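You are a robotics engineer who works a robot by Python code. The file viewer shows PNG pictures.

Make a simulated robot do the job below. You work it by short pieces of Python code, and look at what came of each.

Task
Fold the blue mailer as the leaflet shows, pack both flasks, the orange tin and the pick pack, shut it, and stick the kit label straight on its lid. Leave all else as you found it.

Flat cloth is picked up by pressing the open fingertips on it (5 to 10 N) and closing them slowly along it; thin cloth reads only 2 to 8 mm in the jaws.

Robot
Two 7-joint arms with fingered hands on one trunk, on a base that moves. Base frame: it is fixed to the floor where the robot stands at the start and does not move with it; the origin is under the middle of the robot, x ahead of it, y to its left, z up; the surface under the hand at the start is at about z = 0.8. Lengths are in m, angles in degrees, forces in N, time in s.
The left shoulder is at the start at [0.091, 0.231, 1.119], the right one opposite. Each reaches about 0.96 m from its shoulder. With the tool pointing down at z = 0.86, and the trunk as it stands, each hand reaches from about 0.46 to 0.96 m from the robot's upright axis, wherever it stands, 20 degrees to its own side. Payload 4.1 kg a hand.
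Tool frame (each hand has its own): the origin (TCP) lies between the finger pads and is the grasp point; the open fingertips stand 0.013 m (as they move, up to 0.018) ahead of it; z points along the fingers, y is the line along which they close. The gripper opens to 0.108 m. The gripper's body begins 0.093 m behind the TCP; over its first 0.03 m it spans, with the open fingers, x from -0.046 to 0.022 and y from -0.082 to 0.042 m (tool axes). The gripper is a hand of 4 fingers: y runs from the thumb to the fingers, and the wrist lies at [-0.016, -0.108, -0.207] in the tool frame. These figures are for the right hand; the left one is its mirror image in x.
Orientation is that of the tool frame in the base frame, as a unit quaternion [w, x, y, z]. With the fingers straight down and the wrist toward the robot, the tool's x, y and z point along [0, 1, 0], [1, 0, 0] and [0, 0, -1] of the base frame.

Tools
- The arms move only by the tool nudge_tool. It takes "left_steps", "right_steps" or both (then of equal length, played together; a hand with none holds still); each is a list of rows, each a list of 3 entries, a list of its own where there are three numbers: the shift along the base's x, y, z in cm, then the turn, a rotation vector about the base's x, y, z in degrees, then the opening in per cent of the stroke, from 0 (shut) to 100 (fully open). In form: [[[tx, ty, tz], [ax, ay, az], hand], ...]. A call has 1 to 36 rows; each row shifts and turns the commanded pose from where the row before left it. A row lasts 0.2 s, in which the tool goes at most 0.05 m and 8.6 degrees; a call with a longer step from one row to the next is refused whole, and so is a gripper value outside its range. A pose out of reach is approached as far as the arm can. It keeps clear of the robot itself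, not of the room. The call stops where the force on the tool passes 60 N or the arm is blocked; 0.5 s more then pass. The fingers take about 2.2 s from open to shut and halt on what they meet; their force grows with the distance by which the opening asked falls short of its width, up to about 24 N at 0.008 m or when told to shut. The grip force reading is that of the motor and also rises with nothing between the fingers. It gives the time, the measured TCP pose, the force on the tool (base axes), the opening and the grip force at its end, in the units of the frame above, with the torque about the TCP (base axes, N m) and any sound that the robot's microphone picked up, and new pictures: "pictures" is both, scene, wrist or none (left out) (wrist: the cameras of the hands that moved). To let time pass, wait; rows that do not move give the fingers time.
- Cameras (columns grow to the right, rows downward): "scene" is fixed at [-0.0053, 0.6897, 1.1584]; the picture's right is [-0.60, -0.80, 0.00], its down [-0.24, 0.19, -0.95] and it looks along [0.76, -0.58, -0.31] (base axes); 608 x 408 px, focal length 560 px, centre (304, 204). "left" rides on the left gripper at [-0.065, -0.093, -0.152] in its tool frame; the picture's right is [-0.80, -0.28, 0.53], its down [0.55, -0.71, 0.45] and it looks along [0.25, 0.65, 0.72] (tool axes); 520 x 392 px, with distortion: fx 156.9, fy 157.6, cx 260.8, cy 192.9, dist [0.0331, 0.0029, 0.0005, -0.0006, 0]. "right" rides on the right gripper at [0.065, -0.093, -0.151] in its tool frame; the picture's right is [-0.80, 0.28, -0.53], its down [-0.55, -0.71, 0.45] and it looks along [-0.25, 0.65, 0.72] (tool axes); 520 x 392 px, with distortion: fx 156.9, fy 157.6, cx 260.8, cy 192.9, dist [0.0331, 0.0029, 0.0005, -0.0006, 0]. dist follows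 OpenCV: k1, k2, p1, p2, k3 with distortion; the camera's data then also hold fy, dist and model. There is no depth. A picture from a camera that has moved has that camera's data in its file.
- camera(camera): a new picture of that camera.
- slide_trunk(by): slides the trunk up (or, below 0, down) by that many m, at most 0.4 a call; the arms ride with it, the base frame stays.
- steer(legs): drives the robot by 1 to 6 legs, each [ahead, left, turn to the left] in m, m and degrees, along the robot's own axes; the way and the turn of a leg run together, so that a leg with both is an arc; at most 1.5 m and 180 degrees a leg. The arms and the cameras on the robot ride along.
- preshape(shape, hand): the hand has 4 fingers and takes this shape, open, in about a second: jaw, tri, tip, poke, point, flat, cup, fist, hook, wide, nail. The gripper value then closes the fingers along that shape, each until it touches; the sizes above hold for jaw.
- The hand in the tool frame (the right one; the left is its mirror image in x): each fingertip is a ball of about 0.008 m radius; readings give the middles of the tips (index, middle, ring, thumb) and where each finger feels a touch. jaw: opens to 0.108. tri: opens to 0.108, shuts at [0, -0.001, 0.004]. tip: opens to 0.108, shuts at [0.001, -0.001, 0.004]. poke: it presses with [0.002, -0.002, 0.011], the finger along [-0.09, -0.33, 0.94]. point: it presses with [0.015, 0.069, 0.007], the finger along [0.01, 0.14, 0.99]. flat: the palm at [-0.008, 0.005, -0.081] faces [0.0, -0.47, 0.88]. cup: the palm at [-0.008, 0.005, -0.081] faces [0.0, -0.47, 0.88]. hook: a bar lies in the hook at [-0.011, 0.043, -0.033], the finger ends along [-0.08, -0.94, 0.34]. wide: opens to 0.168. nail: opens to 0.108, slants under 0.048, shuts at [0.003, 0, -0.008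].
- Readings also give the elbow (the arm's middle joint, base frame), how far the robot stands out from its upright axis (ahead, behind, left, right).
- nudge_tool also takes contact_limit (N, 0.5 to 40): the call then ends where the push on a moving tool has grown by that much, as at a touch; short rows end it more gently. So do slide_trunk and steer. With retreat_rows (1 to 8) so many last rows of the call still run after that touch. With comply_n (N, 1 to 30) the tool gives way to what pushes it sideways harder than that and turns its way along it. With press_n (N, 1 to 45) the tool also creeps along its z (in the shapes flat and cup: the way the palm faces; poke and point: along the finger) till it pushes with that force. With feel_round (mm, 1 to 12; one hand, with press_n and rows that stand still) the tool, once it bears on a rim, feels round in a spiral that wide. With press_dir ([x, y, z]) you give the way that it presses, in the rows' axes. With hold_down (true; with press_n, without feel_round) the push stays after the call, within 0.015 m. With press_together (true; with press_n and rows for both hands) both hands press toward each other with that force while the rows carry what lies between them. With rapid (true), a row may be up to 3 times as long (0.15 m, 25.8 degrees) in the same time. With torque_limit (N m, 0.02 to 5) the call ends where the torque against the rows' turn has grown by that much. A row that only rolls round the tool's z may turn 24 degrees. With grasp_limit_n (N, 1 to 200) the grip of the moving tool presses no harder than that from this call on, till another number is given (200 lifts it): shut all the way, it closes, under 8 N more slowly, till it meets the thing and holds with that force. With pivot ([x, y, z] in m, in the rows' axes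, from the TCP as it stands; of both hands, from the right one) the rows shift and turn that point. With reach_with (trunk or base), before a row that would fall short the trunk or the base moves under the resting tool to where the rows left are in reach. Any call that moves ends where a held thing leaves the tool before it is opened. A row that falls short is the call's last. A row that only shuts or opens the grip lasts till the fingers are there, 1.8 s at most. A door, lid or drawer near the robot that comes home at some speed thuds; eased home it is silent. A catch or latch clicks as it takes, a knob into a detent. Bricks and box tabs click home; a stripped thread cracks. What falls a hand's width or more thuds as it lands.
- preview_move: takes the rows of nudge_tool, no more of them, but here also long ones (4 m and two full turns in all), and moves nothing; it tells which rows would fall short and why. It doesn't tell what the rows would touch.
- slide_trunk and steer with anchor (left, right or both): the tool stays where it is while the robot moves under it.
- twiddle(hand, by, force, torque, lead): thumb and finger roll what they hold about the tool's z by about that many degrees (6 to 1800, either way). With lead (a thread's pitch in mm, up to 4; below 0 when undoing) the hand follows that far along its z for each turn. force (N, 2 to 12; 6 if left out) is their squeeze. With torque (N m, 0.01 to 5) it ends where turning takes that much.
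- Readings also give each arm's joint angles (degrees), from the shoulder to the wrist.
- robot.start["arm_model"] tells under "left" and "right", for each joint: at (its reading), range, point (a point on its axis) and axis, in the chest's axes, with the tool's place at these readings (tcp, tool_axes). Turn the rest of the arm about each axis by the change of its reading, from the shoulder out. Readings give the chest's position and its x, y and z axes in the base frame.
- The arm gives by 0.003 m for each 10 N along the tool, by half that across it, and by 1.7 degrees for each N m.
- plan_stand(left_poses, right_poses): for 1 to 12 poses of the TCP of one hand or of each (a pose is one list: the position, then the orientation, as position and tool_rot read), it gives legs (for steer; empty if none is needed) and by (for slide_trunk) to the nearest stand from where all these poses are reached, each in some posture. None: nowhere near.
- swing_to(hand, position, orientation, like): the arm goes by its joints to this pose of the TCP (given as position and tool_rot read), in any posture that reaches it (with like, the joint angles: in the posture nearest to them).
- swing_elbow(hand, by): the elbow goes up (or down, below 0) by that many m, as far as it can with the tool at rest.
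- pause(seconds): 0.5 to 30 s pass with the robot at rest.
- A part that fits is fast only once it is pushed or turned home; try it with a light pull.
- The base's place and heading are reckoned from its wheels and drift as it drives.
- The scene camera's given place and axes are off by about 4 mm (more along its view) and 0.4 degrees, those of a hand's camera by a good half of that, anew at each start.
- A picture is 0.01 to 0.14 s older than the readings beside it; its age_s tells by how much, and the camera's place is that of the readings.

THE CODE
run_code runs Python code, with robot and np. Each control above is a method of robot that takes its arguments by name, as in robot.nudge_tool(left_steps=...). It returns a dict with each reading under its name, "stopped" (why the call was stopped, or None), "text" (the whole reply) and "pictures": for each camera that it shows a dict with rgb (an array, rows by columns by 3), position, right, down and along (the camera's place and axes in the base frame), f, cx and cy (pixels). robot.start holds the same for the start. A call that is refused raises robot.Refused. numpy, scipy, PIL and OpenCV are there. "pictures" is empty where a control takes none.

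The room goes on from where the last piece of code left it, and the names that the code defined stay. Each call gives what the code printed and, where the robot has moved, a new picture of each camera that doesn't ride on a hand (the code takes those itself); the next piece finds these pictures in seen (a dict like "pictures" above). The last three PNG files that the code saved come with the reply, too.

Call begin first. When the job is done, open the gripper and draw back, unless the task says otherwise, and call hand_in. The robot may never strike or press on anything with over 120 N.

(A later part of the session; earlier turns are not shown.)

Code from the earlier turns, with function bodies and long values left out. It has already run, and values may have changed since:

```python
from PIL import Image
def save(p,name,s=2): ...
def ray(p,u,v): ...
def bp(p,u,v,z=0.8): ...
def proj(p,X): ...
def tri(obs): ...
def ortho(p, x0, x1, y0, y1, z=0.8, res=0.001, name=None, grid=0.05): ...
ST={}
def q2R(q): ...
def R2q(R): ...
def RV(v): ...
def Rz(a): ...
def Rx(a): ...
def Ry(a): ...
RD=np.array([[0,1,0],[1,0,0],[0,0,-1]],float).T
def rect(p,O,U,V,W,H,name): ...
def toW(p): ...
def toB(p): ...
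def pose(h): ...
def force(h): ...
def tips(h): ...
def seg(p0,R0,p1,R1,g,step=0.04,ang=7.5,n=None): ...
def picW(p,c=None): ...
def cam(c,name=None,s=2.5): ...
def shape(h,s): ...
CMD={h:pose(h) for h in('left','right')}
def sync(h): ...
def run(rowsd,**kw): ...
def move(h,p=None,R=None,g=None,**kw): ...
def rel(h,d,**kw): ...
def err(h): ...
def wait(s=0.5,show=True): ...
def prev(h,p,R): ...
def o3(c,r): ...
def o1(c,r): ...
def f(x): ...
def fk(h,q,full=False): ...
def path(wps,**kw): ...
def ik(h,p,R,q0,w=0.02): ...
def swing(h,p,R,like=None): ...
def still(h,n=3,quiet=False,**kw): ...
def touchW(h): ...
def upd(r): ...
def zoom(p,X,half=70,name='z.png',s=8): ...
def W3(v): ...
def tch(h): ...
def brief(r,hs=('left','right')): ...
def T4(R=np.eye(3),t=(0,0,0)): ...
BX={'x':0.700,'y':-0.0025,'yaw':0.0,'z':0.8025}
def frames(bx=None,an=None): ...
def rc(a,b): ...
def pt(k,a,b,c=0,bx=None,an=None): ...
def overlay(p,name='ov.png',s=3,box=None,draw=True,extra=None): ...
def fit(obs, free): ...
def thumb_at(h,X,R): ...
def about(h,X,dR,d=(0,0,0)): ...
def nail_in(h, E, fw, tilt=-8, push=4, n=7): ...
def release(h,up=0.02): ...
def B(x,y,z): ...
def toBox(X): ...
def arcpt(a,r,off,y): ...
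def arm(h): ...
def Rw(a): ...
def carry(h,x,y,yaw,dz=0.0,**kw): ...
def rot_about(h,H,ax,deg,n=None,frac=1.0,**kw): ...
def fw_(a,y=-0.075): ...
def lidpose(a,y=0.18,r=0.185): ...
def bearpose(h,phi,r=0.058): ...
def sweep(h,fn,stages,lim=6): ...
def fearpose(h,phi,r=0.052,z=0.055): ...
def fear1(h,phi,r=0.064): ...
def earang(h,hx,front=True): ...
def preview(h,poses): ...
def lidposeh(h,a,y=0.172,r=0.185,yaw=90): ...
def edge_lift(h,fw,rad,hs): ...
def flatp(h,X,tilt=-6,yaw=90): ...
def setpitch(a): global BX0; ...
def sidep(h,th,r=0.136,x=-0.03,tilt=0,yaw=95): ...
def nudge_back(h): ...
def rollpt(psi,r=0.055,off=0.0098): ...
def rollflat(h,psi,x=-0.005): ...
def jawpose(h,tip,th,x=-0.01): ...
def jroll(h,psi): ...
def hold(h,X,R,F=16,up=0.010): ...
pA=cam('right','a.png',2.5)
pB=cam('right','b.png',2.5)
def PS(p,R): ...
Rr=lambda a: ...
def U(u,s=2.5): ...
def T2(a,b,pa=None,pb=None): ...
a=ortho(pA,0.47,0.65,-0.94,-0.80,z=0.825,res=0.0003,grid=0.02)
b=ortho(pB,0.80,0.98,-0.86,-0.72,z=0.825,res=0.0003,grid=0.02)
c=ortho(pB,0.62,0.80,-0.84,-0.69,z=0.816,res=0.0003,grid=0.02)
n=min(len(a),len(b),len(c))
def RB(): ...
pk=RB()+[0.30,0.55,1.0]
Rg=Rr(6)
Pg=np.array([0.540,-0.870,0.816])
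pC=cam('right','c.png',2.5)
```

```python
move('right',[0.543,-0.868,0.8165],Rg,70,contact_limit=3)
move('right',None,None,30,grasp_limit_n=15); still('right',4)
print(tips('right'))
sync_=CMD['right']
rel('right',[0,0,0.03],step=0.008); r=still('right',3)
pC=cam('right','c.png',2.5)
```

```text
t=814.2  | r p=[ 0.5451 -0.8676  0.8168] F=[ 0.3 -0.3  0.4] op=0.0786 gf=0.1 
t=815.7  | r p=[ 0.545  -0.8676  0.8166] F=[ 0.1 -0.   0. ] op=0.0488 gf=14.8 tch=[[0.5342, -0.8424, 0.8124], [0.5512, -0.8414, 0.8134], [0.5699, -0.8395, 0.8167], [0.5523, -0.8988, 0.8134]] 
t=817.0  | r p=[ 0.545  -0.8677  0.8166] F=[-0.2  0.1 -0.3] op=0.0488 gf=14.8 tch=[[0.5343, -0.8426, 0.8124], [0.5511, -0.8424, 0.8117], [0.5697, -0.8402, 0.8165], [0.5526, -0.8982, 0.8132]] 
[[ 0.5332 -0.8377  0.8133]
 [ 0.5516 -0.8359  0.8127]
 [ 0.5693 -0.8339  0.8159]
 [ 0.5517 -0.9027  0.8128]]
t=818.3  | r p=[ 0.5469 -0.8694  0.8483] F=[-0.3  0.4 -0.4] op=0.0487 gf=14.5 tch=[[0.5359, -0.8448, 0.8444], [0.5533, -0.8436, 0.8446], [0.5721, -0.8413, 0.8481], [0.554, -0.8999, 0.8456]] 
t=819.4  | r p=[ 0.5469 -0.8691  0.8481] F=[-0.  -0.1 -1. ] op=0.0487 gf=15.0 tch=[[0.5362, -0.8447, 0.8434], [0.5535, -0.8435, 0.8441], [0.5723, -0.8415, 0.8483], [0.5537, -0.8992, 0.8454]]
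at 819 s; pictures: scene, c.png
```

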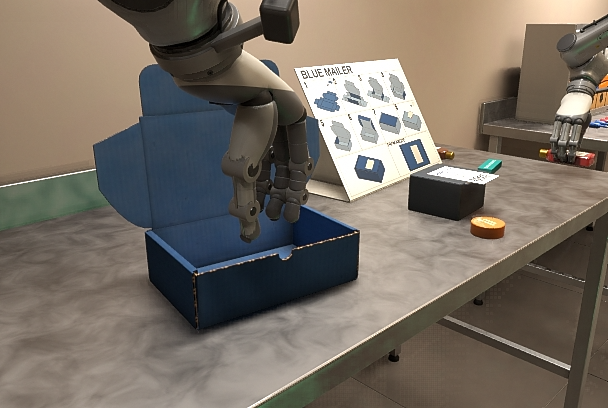

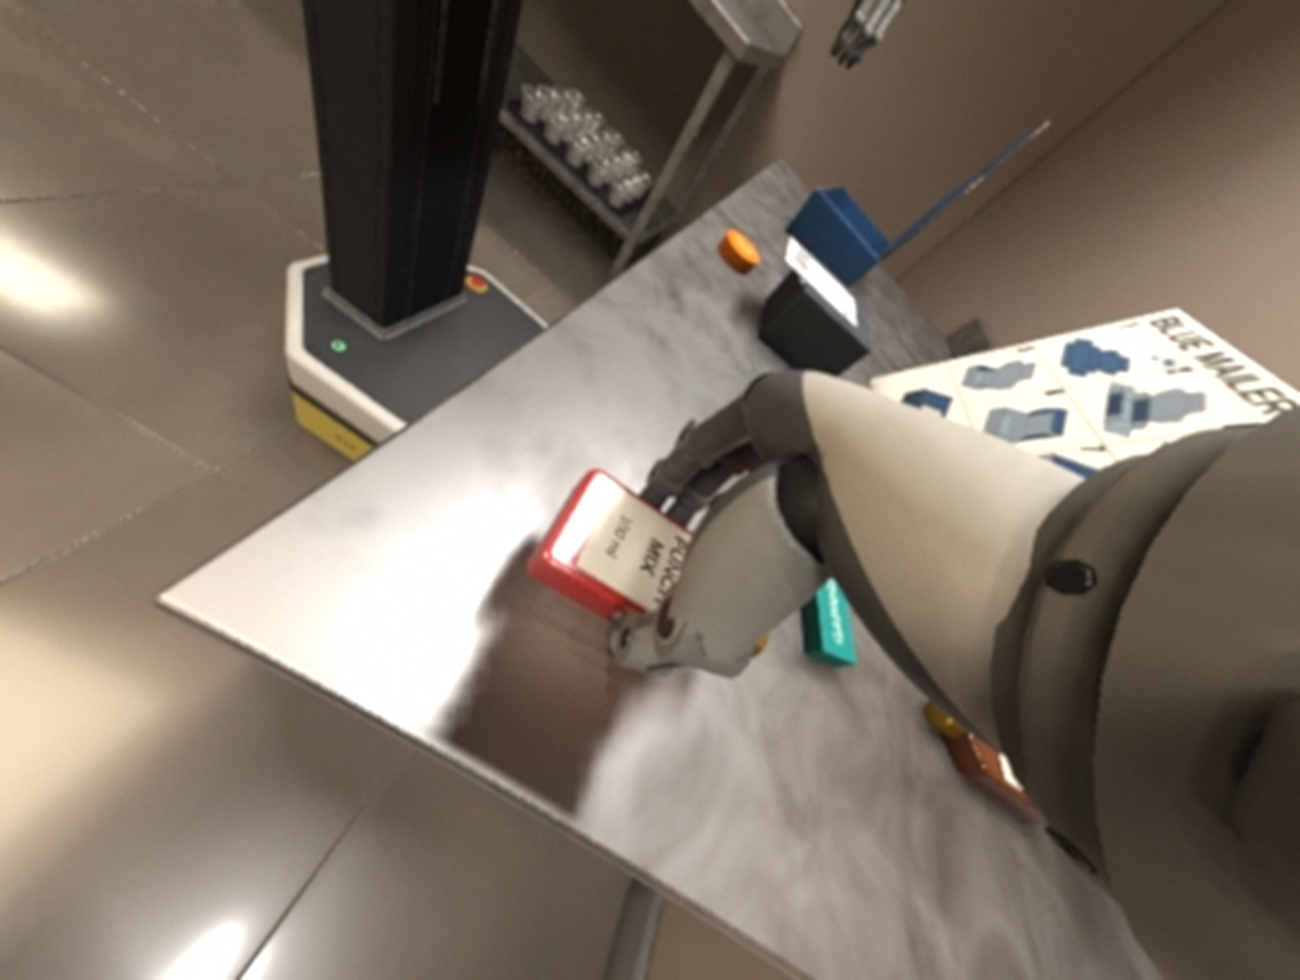

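```python
rel('right',[0,0,0.12],step=0.03,quiet=True)
move('right',[0.56,-0.52,0.97],Rr(-5),step=0.03)
print(ST['right_joint angles'],toW(ST['right_elbow']))
def drive(x,y,th=0,**kw):
    d=np.array([x,y])-RB()[:2]; hd=ST['robot x, y, heading'][2]-7.5
    d=Rz(-hd)[:2,:2]@d
    r=upd(robot.steer(legs=[[float(d[0]),float(d[1]),float(th-hd)]],**kw)); sync('left');sync('right'); brief(r); print('robot',RB(),ST['robot x, y, heading'][2]-7.5); return r
drive(0.09,-0.08)
Rb=Rr(BX['yaw'])
preview('right',[(B(-0.008,0.045,0.16),Rb),(B(-0.008,0.045,0.02),Rb)])
```

```text
t=824.3  | r p=[ 0.5594 -0.5236  0.9699] F=[ 0.4 -0.5 -1.2] op=0.0481 gf=15.3 tch=[[0.552, -0.4987, 0.9665], [0.571, -0.4996, 0.9663], [0.5895, -0.5014, 0.9699], [0.5605, -0.5544, 0.9672]] 
[76.9, 82.8, -88.7, 136.1, 100.7, -35.4, -26.0] [ 0.3689 -0.8818  1.3099]
t=826.8  | l p=[0.3909 0.4747 0.9979] F=[0.  0.  0.2] op=0.0364 gf=0.0 | r p=[ 0.5541 -0.2818  0.9704] F=[-0.3  0.3 -1.2] op=0.0481 gf=15.1 tch=[[0.5473, -0.2559, 0.9653], [0.5648, -0.2581, 0.9666], [0.5837, -0.2598, 0.9704], [0.555, -0.313, 0.9678]] 
robot [ 0.0927 -0.0737  0.    ] -0.40000000000000036
every row is in reach
right fingertips at the last pose, as now bent (base frame): [[0.616, 0.382, 0.816], [0.634, 0.383, 0.816], [0.653, 0.381, 0.82], [0.626, 0.316, 0.817]]
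at 827 s; pictures: scene
```

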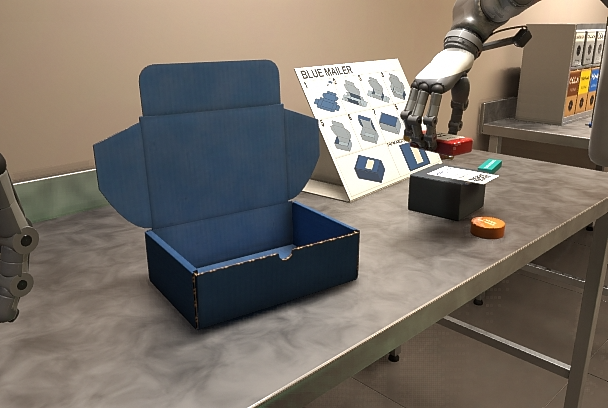

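```python
move('right',B(-0.03,-0.05,0.16),Rb,step=0.03,quiet=True)
move('right',B(-0.012,0.045,0.115),Rb,step=0.02)
move('left',[0.56,0.36,0.99],Rz(-85)@RD)
print(ST['right_joint angles'],toW(ST['right_elbow']))
pl=cam('left',False); Vl=overlay(pl,'l.png',4,(140,60,380,260))
pr=cam('right',False); Vr=overlay(pr,'r.png',4,(140,100,380,340))
ps=cam('scene',False); Vs=overlay(ps,'s.png',3,(0,40,420,400),extra=tips('right'))
```

```text
t=831.4  | r p=[0.6221 0.1094 0.9126] F=[-1.7 -0.5 -1.1] op=0.0487 gf=14.8 tch=[[0.6192, 0.1353, 0.9088], [0.6355, 0.1318, 0.9088], [0.654, 0.1277, 0.9129], [0.6203, 0.0785, 0.9094]] 
t=833.7  | l p=[0.5659 0.3613 0.9886] F=[-0.   0.6  0.2] op=0.0364 gf=0.0 
[79.5, 22.4, -87.5, 102.6, 62.4, -41.5, 25.3] [ 0.561  -0.3351  1.1877]
at 834 s; pictures: scene, l.png, r.png, s.png
```

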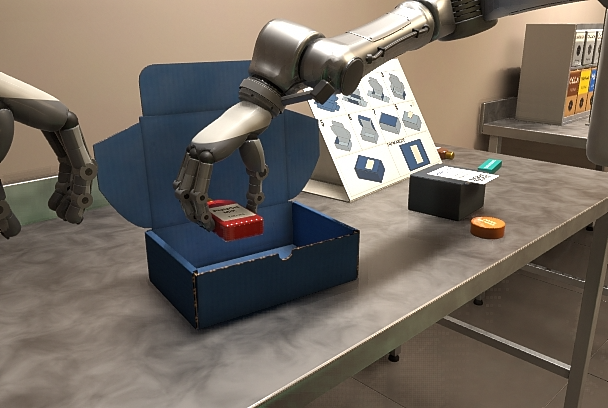

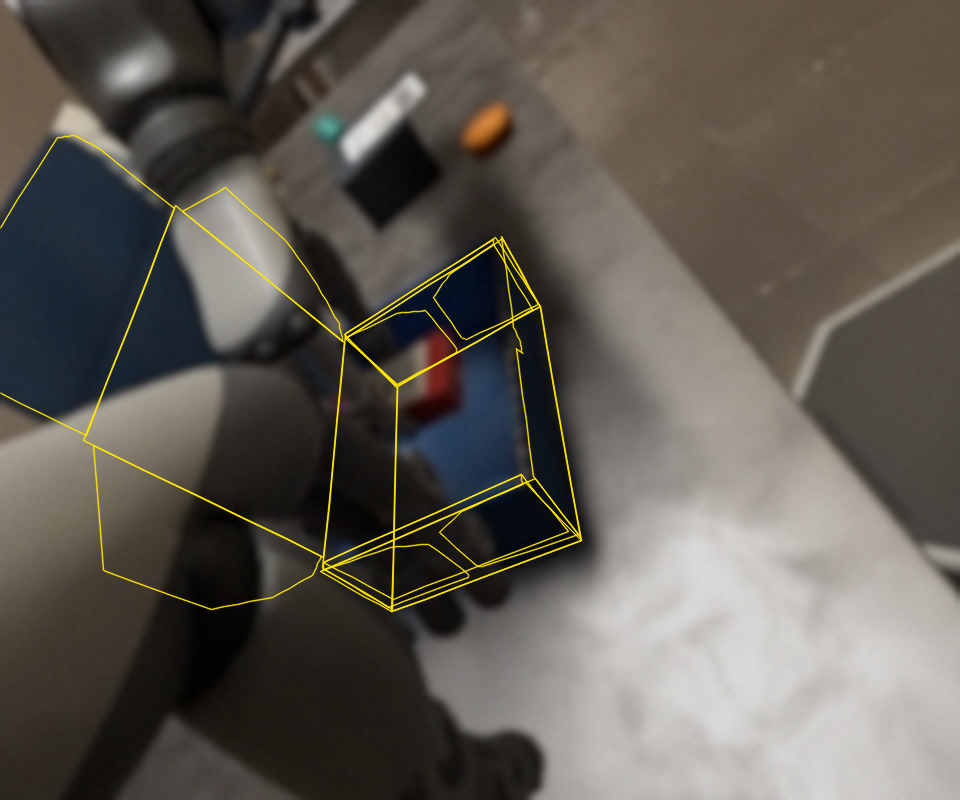

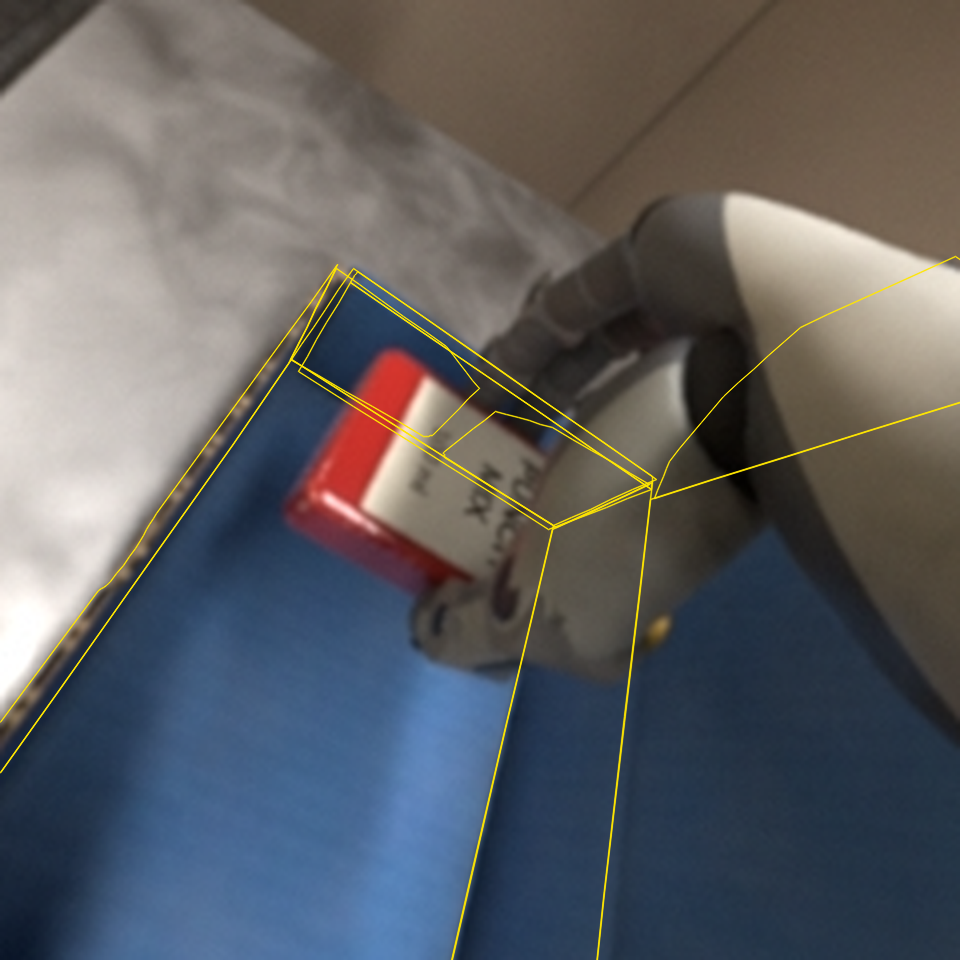

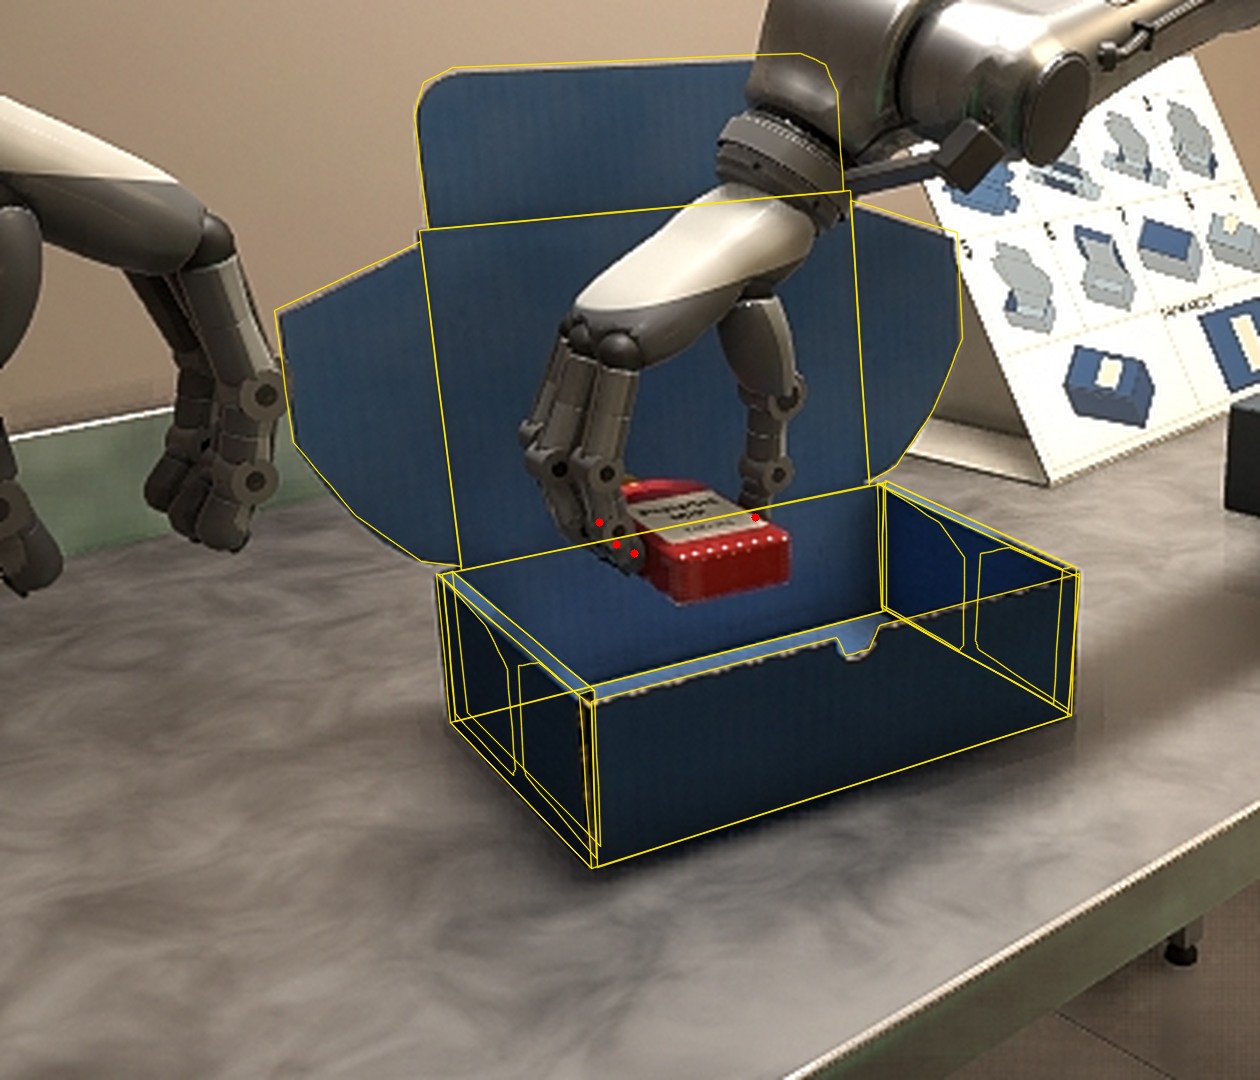

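```python
move('right',B(-0.008,0.045,0.085),Rb,contact_limit=3,quiet=True)
r=move('right',B(-0.008,0.045,0.030),Rb,contact_limit=3)
if not r['stopped']:
    r=move('right',B(-0.008,0.045,0.0175),Rb,contact_limit=2.5,step=0.003)
print(toBox(pose('right')[0]))
ps=cam('scene',False); Vs=overlay(ps,'s.png',3,(0,40,420,400),extra=tips('right'))
```

```text
t=838.6  | r p=[0.6268 0.1089 0.8304] F=[-0.2  0.4 -0.9] op=0.0485 gf=14.8 tch=[[0.6229, 0.1348, 0.8273], [0.6408, 0.1322, 0.8265], [0.659, 0.1292, 0.8311], [0.6253, 0.0775, 0.8269]] 
t=840.4 STOP stopped in row 5 (right hand): the force on the tool changed by as muc | r p=[0.627  0.1094 0.8217] F=[ 0.3  0.7 -1.4] op=0.0491 gf=14.8 tch=[[0.623, 0.1348, 0.8178], [0.6399, 0.1324, 0.8176], [0.6589, 0.129, 0.8209], [0.6252, 0.0777, 0.8183]] 
[-0.0097  0.0438  0.0217]
at 840 s; pictures: scene, s.png
```

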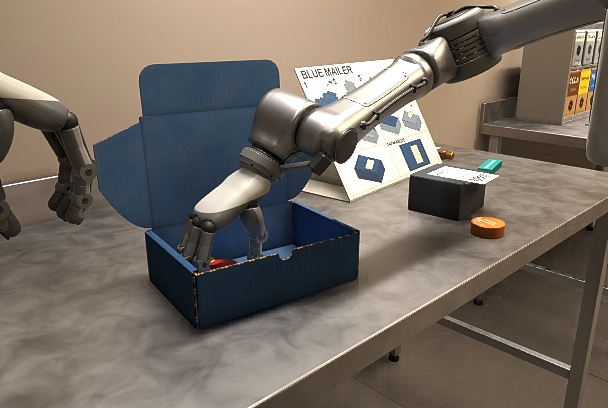

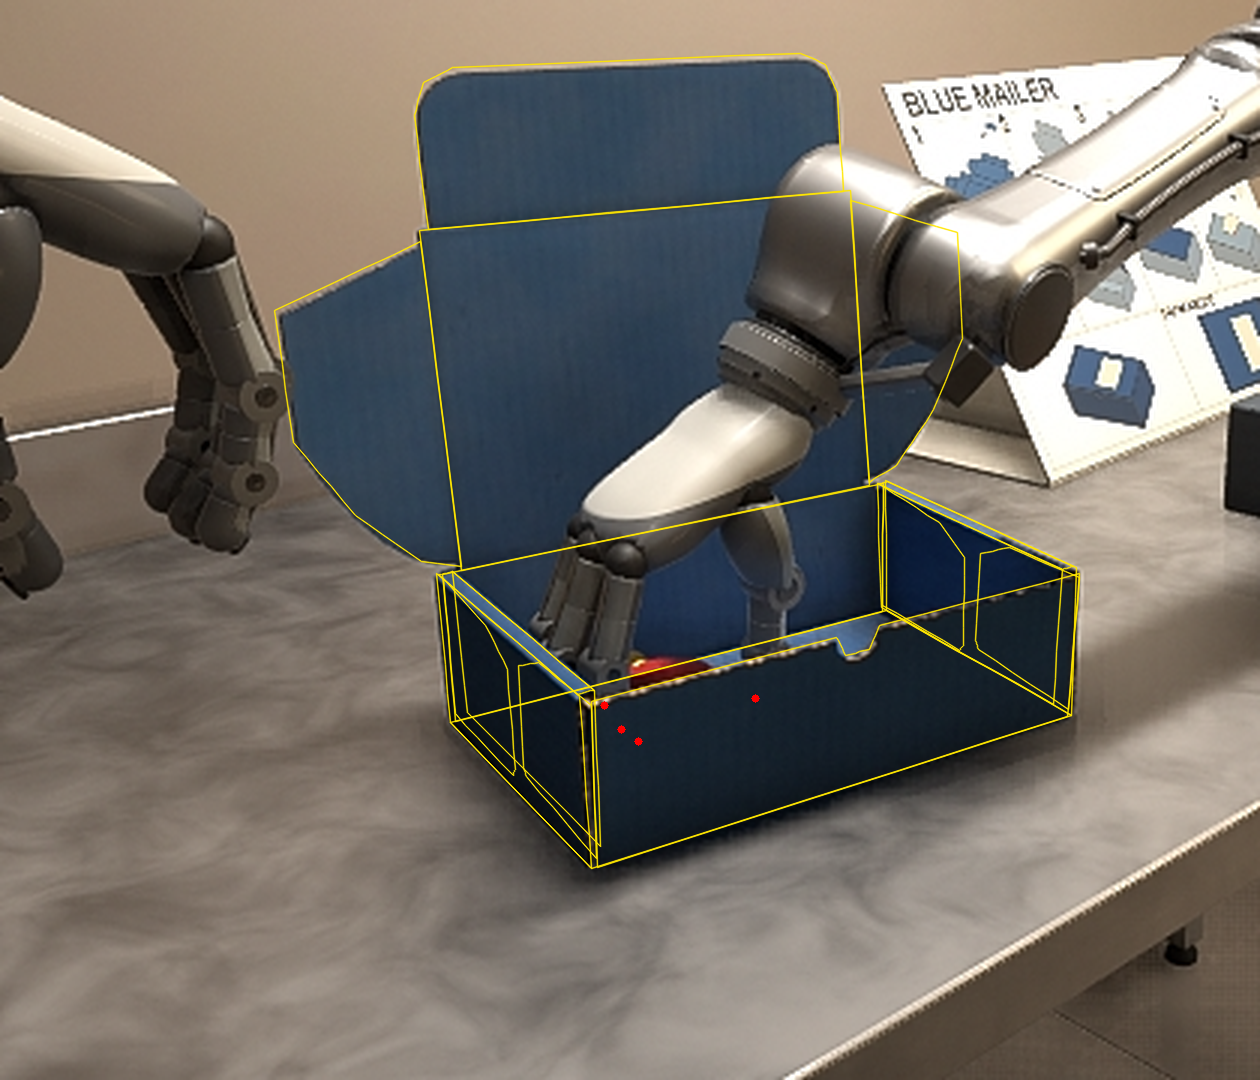

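```python
rel('right',[0,0,-0.0015])
move('right',None,None,56); still('right',2)
rel('right',[0,0,0.10],contact_limit=3)
move('right',B(-0.05,-0.06,0.16),Rb)
pr=cam('right',False); Vr=overlay(pr,'r.png',4,(140,100,380,340),draw=False)
im=ortho(pr,0.52,0.74,-0.09,0.22,z=0.826,res=0.0004,grid=0.02,name='o.png')
```

```text
t=840.8  | r p=[0.6266 0.1094 0.8204] F=[0.2 0.5 0.9] op=0.0491 gf=14.5 tch=[[0.6236, 0.1353, 0.8169], [0.6398, 0.1323, 0.8169], [0.659, 0.1288, 0.82], [0.6256, 0.0788, 0.8168]] 
t=842.3  | r p=[0.6267 0.1097 0.8193] F=[0.1 0.1 0.6] op=0.0607 gf=0.1 
t=842.8  | r p=[0.6267 0.1097 0.8193] F=[-0.1 -0.4  0.1] op=0.0610 gf=0.0 tch=[None, None, None, [0.6251, 0.079, 0.817]] 
t=847.2  | r p=[0.6273 0.1114 0.9201] F=[-0.   0.7 -0.9] op=0.0609 gf=0.1 
t=848.4  | r p=[0.5702 0.0187 0.9566] F=[ 0.1 -0.7 -0.2] op=0.0605 gf=0.0
at 848 s; pictures: scene, r.png, o.png
```

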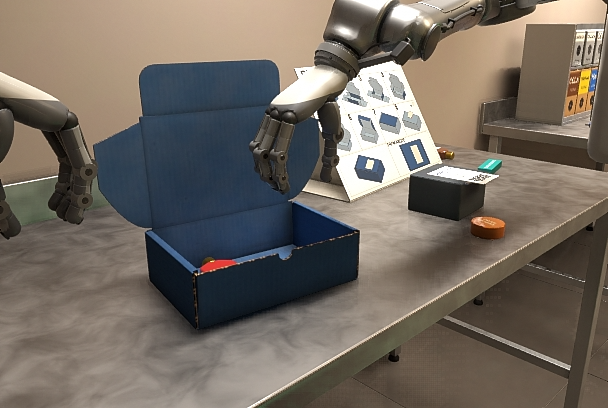

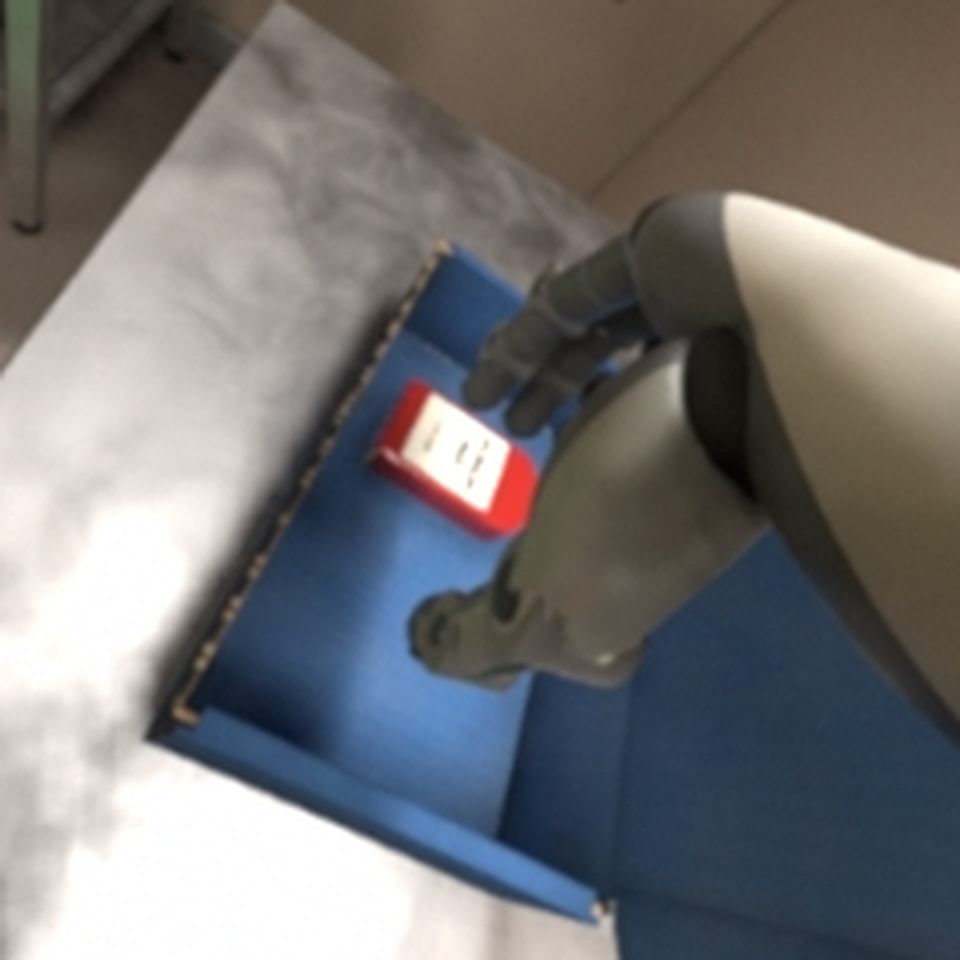

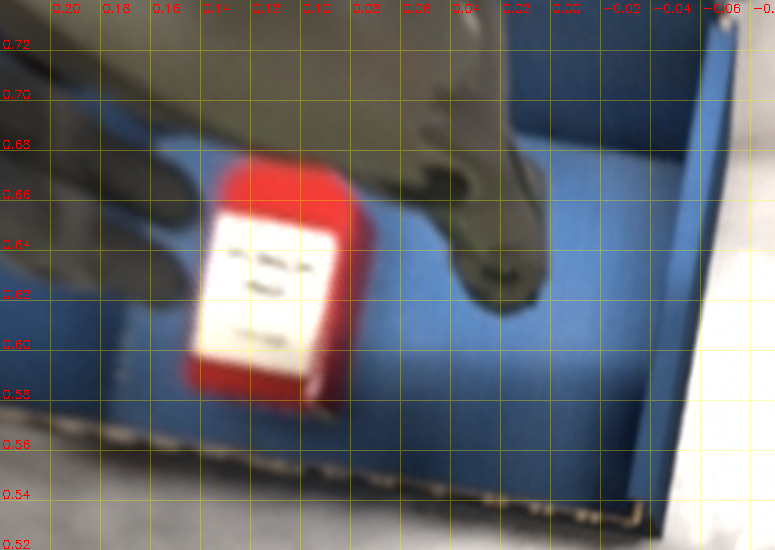

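```python
path({'left':[(RB()+[0.30,0.55,1.0],Rz(-70)@RD)],'right':[(RB()+[0.46,-0.25,0.98],Rr(0))]})
drive(0.19,-0.55)
print(ST['right_joint angles'],toW(ST['right_elbow']))
Rg=Rr(4); Pg=np.array([0.900,-0.787,0.8165])
preview('right',[([0.78,-0.86,0.93],Rg),(Pg+[0,0,0.06],Rg),(Pg,Rg)])
```

```text
t=851.4  | l p=[0.396  0.4784 0.9996] F=[-0.2  0.3 -0.6] op=0.0364 gf=0.2 | r p=[ 0.5548 -0.3244  0.9762] F=[-0.4 -0.   0.3] op=0.0605 gf=0.0 
t=854.7  | l p=[0.493  0.0122 1.0007] F=[-0.4  1.3  0. ] op=0.0364 gf=0.1 | r p=[ 0.6591 -0.7895  0.9746] F=[-0.6 -0.3 -0.4] op=0.0605 gf=0.1 
robot [ 0.1958 -0.5422  0.    ] 0.0
[75.9, 86.4, -85.6, 131.8, 114.9, -41.5, -44.4] [ 0.4486 -1.1203  1.3156]
every row is in reach
right fingertips at the last pose, as now bent (base frame): [[0.994, -0.466, 0.813], [1.012, -0.462, 0.814], [1.03, -0.458, 0.818], [1.021, -0.538, 0.815]]
at 855 s; pictures: scene
```

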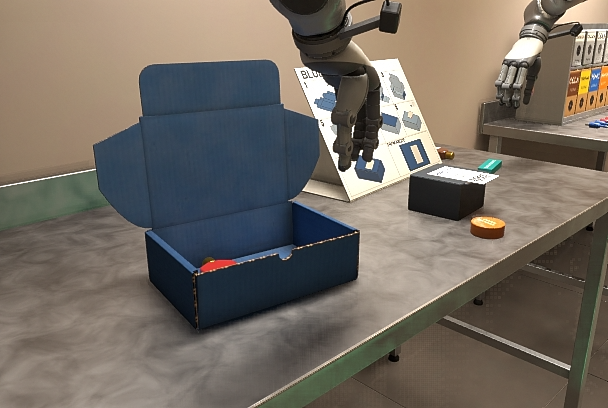

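```python
print(bp(pA,U(456),U(378)),bp(pB,U(418),U(411)),bp(pA,U(523),U(297)),bp(pB,U(515),U(299)))
move('right',[0.78,-0.88,0.94],Rg,62)
move('right',[0.87,-0.87,0.88],Rg,62)
print(ST['right_joint angles'],toW(ST['right_elbow']))
pC=cam('right','c.png',2.5)
ortho(pC,0.76,1.02,-0.90,-0.66,z=0.823,res=0.0003,grid=0.02,name='o.png')
```

```text
[ 0.8276 -0.726   0.8   ] [ 0.8266 -0.7248  0.8   ] [ 1.0127 -0.7045  0.8   ] [ 1.0194 -0.7034  0.8   ]
t=856.0  | r p=[ 0.782  -0.8808  0.9422] F=[-0.5  0.2 -0.4] op=0.0663 gf=0.1 
t=857.0  | r p=[ 0.8708 -0.8691  0.8828] F=[-0.6  1.1  0.2] op=0.0663 gf=0.0 
[69.1, 58.7, -77.7, 69.6, 130.0, -66.1, -82.7] [ 0.5739 -1.0288  1.2112]
at 857 s; pictures: scene, c.png, o.png
```

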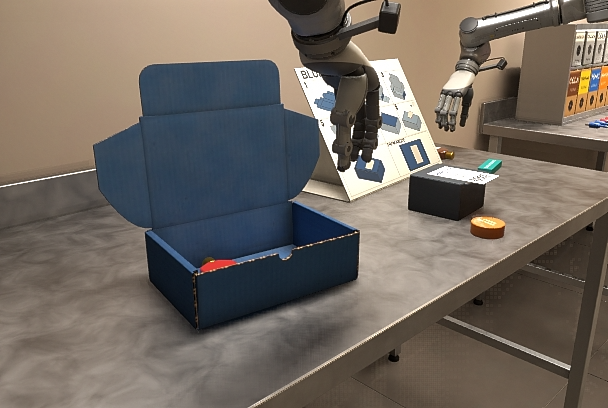

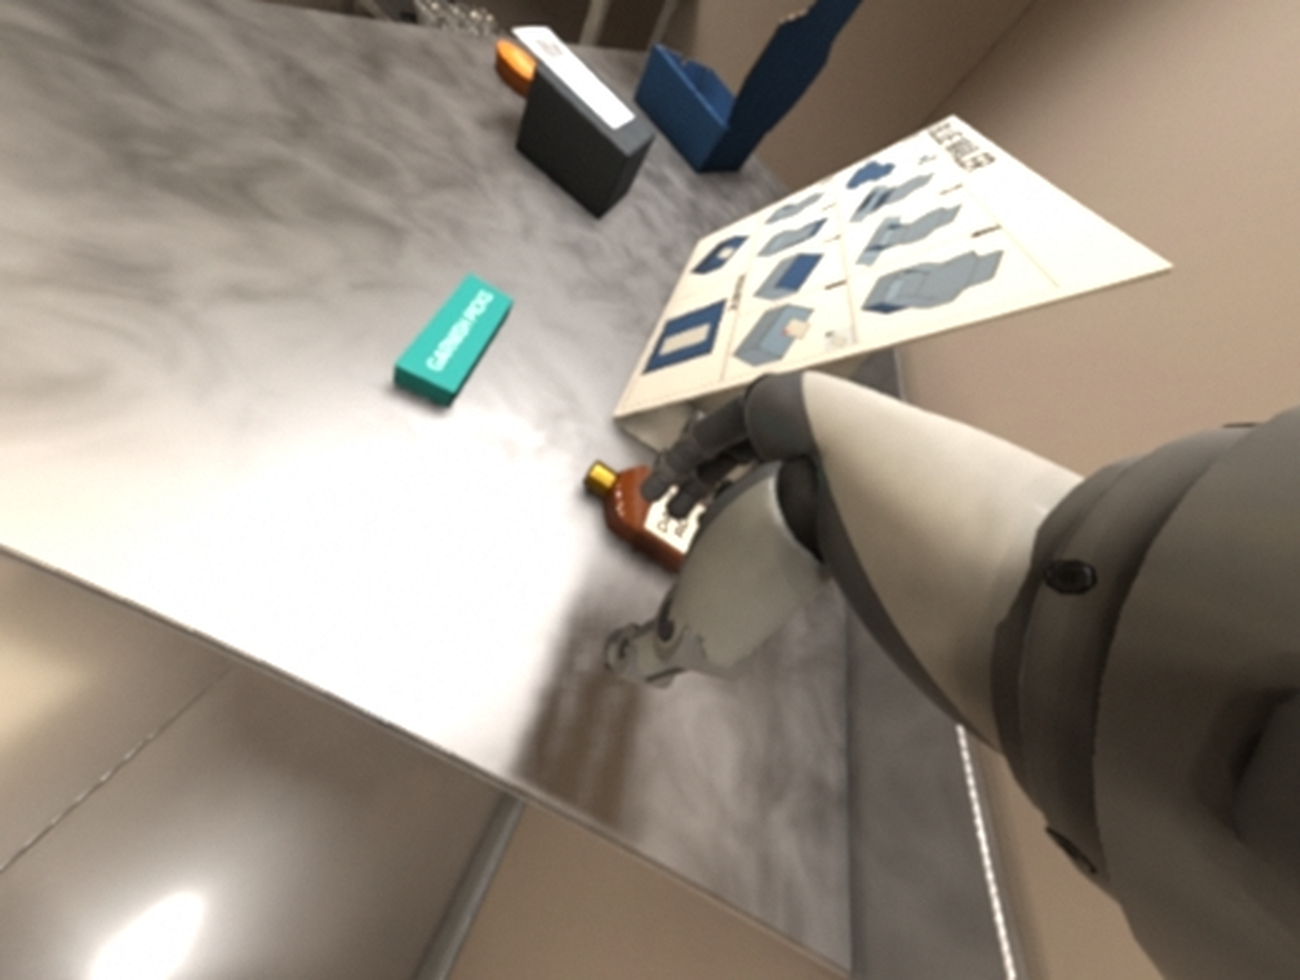

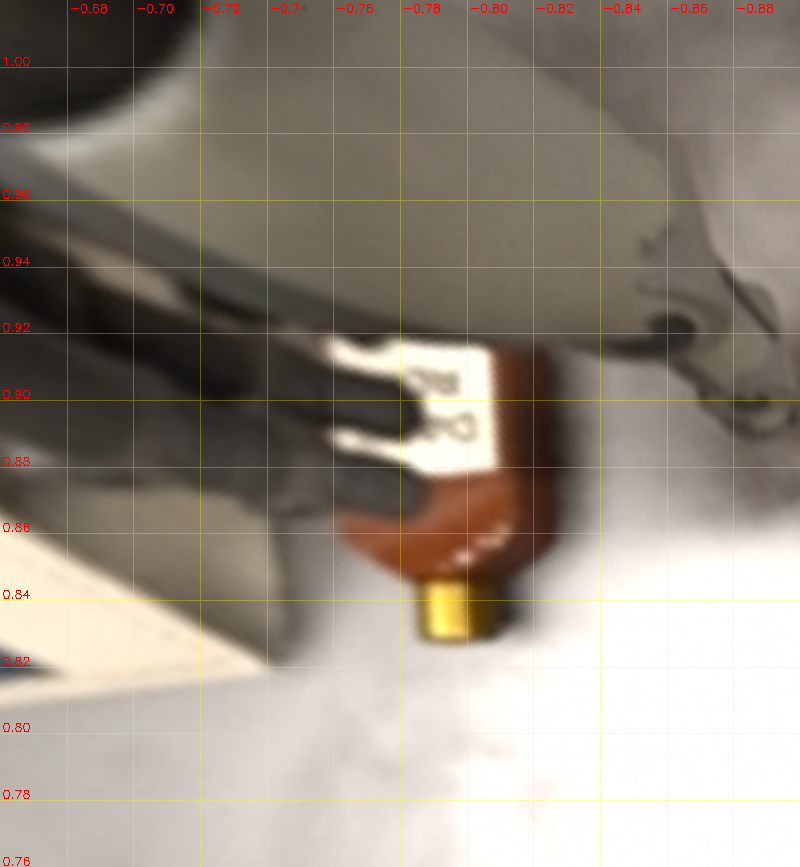

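```python
Xt=T2((593,62),(1171,266),pA,pC); Xb=T2((456,378),(615,416),pA,pC); print(bp(pC,U(615),U(416)))
for z in (0.86,0.88,0.90,0.92,0.94): print(Xb+(Xt-Xb)*(z-Xb[2])/(Xt[2]-Xb[2]))
```

```text
[ 0.9657 -0.7118  1.064 ] [0.0012 0.0012]
[ 0.8201 -0.7288  0.811 ] [0.0013 0.0013]
[ 0.8213 -0.7153  0.8   ]
[ 0.8483 -0.7255  0.86  ]
[ 0.8598 -0.7242  0.88  ]
[ 0.8713 -0.7228  0.9   ]
[ 0.8828 -0.7215  0.92  ]
[ 0.8943 -0.7201  0.94  ]
at 857 s; pictures: none, as the robot has not moved
```

```python
move('right',[0.899,-0.84,0.845],Rg,60,quiet=True)
move('right',[0.899,-0.785,0.843],Rg,60,contact_limit=2)
print(tips('right'))
pC=cam('right','c.png',2.5)
ortho(pC,0.80,0.98,-0.86,-0.70,z=0.823,res=0.0003,grid=0.02,name='o.png')
```

```text
t=860.5  | r p=[ 0.8981 -0.7839  0.8439] F=[-0.3  0.2  0.5] op=0.0654 gf=0.0 
[[ 0.8857 -0.7451  0.8406]
 [ 0.9054 -0.7434  0.8394]
 [ 0.9238 -0.7424  0.8435]
 [ 0.9054 -0.8242  0.8415]]
at 860 s; pictures: scene, c.png, o.png
```

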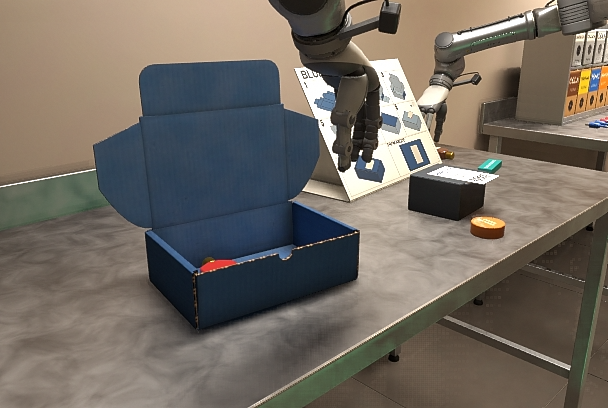

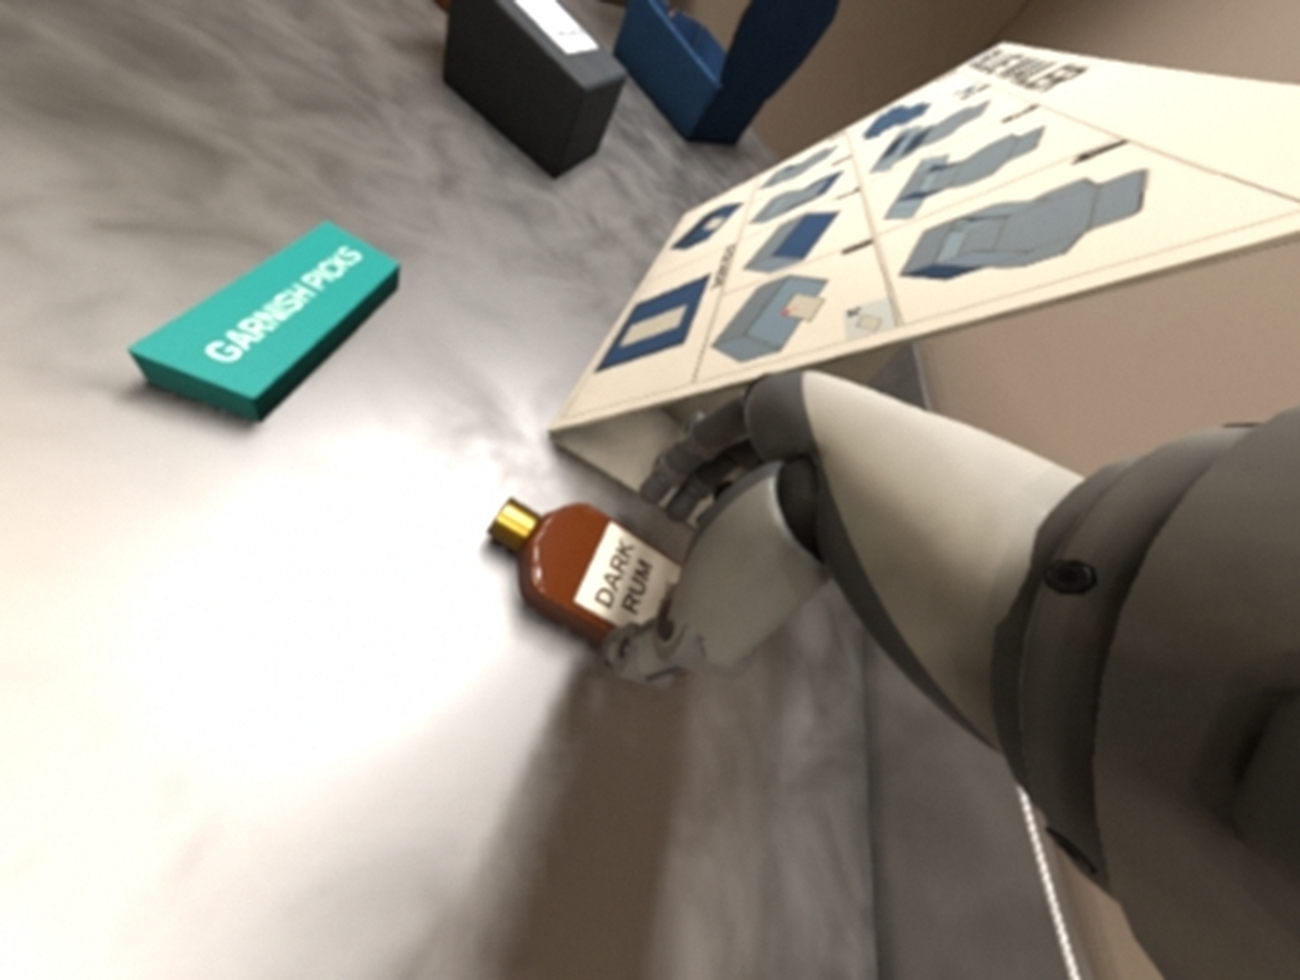

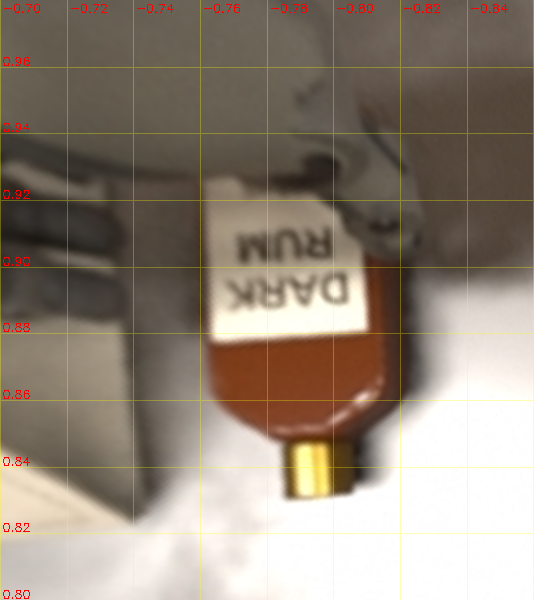

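```python
r=move('right',[0.899,-0.7862,0.8160],Rg,60,contact_limit=3)
if not r['stopped']:
    move('right',None,None,30); still('right',4)
    print(tips('right'))
    rel('right',[0,0,0.015],step=0.006); 
    rel('right',[-0.005,-0.06,0.015],step=0.015); still('right',3)
pC=cam('right','c.png',2.5)
```

```text
t=862.0  | r p=[ 0.8994 -0.786   0.8158] F=[ 1.3 -0.3 -0.2] op=0.0654 gf=0.1 
t=863.3  | r p=[ 0.8994 -0.7858  0.8158] F=[ 0.4  0.  -0. ] op=0.0499 gf=15.1 tch=[[0.8882, -0.7589, 0.8114], [0.9068, -0.7592, 0.8114], [0.9248, -0.7566, 0.8161], [0.904, -0.8147, 0.8124]] 
t=864.6  | r p=[ 0.8993 -0.7858  0.8158] F=[-0.1  0.3  0.1] op=0.0495 gf=14.5 tch=[[0.8889, -0.7601, 0.8117], [0.9064, -0.7582, 0.8121], [0.9238, -0.7568, 0.8165], [0.9043, -0.8143, 0.8125]] 
[[ 0.8882 -0.7551  0.8115]
 [ 0.9056 -0.7511  0.8115]
 [ 0.9235 -0.7514  0.8156]
 [ 0.9043 -0.8194  0.8127]]
t=865.7  | r p=[ 0.8984 -0.7853  0.8322] F=[ 0.4  0.2 -1.7] op=0.0495 gf=15.3 tch=[[0.8866, -0.7596, 0.8278], [0.9056, -0.7573, 0.8269], [0.9236, -0.756, 0.8321], [0.9033, -0.8144, 0.8294]] 
t=867.2  | r p=[ 0.8934 -0.8432  0.8474] F=[ 0.4 -0.2 -2. ] op=0.0493 gf=14.7 tch=[[0.8829, -0.8171, 0.8432], [0.9005, -0.8155, 0.8426], [0.919, -0.8143, 0.8475], [0.8977, -0.8723, 0.8442]] 
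t=868.3  | r p=[ 0.8932 -0.8434  0.8474] F=[-0.  -0.1 -1.4] op=0.0493 gf=14.8 tch=[[0.8821, -0.8167, 0.8434], [0.9004, -0.8159, 0.8424], [0.919, -0.8148, 0.8464], [0.8976, -0.872, 0.8451]]
at 868 s; pictures: scene, c.png
```

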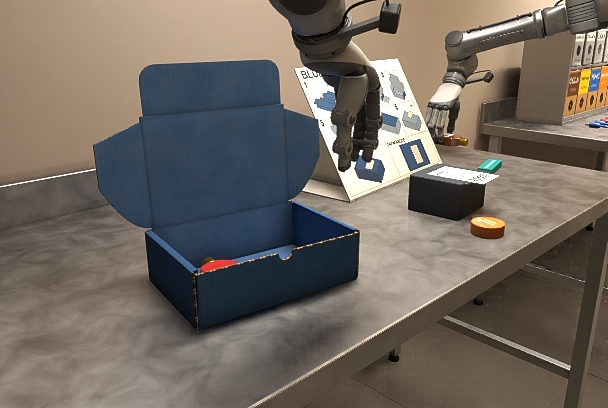

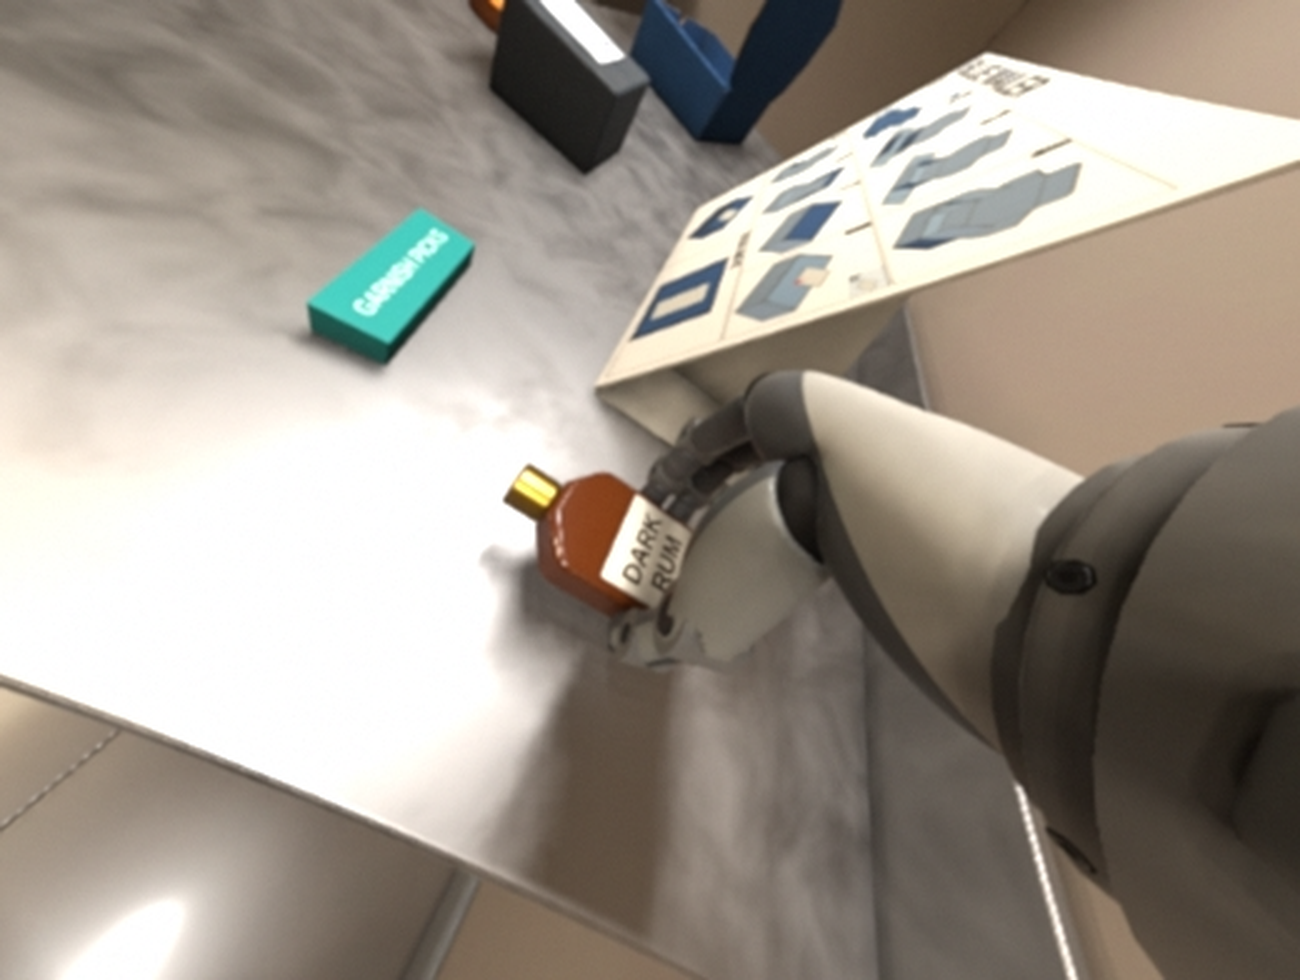

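```python
path({'right':[([0.80,-0.87,0.92],Rg),([0.66,-0.78,0.975],Rr(-3))]},step=0.03)
drive(0.09,-0.08)
move('right',B(-0.03,-0.08,0.16),Rb,step=0.03,quiet=True)
move('right',B(0.004,-0.035,0.115),Rb,step=0.02)
print(ST['right_joint angles'],toW(ST['right_elbow']))
pr=cam('right',False); Vr=overlay(pr,'r.png',4,(140,100,380,340))
ps=cam('scene',False); Vs=overlay(ps,'s.png',3,(0,40,420,400),extra=tips('right'))
```

```text
t=871.1  | r p=[ 0.6593 -0.7773  0.9766] F=[-0.2 -0.2 -1.5] op=0.0492 gf=14.4 tch=[[0.6515, -0.7495, 0.973], [0.6699, -0.7508, 0.9708], [0.6874, -0.752, 0.976], [0.6607, -0.8065, 0.9732]] 
t=874.7  | l p=[0.3868 0.49   1.0006] F=[-0.4 -0.6  0.7] op=0.0364 gf=0.1 | r p=[ 0.5504 -0.3027  0.9769] F=[ 0.2  0.9 -0.9] op=0.0489 gf=14.6 tch=[[0.5431, -0.2752, 0.9721], [0.5614, -0.2774, 0.9724], [0.5794, -0.2773, 0.9771], [0.552, -0.3325, 0.9739]] 
robot [ 0.0835 -0.0642  0.    ] -0.09999999999999964
t=879.4  | r p=[0.6293 0.033  0.9134] F=[-0.9  0.3 -1.1] op=0.0484 gf=15.0 tch=[[0.6251, 0.0614, 0.9073], [0.6428, 0.0575, 0.9078], [0.6596, 0.0551, 0.9135], [0.6269, 0.0037, 0.9103]] 
[78.7, 34.7, -89.5, 110.6, 65.2, -38.2, 20.3] [ 0.5428 -0.4052  1.207 ]
at 879 s; pictures: scene, r.png, s.png
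```

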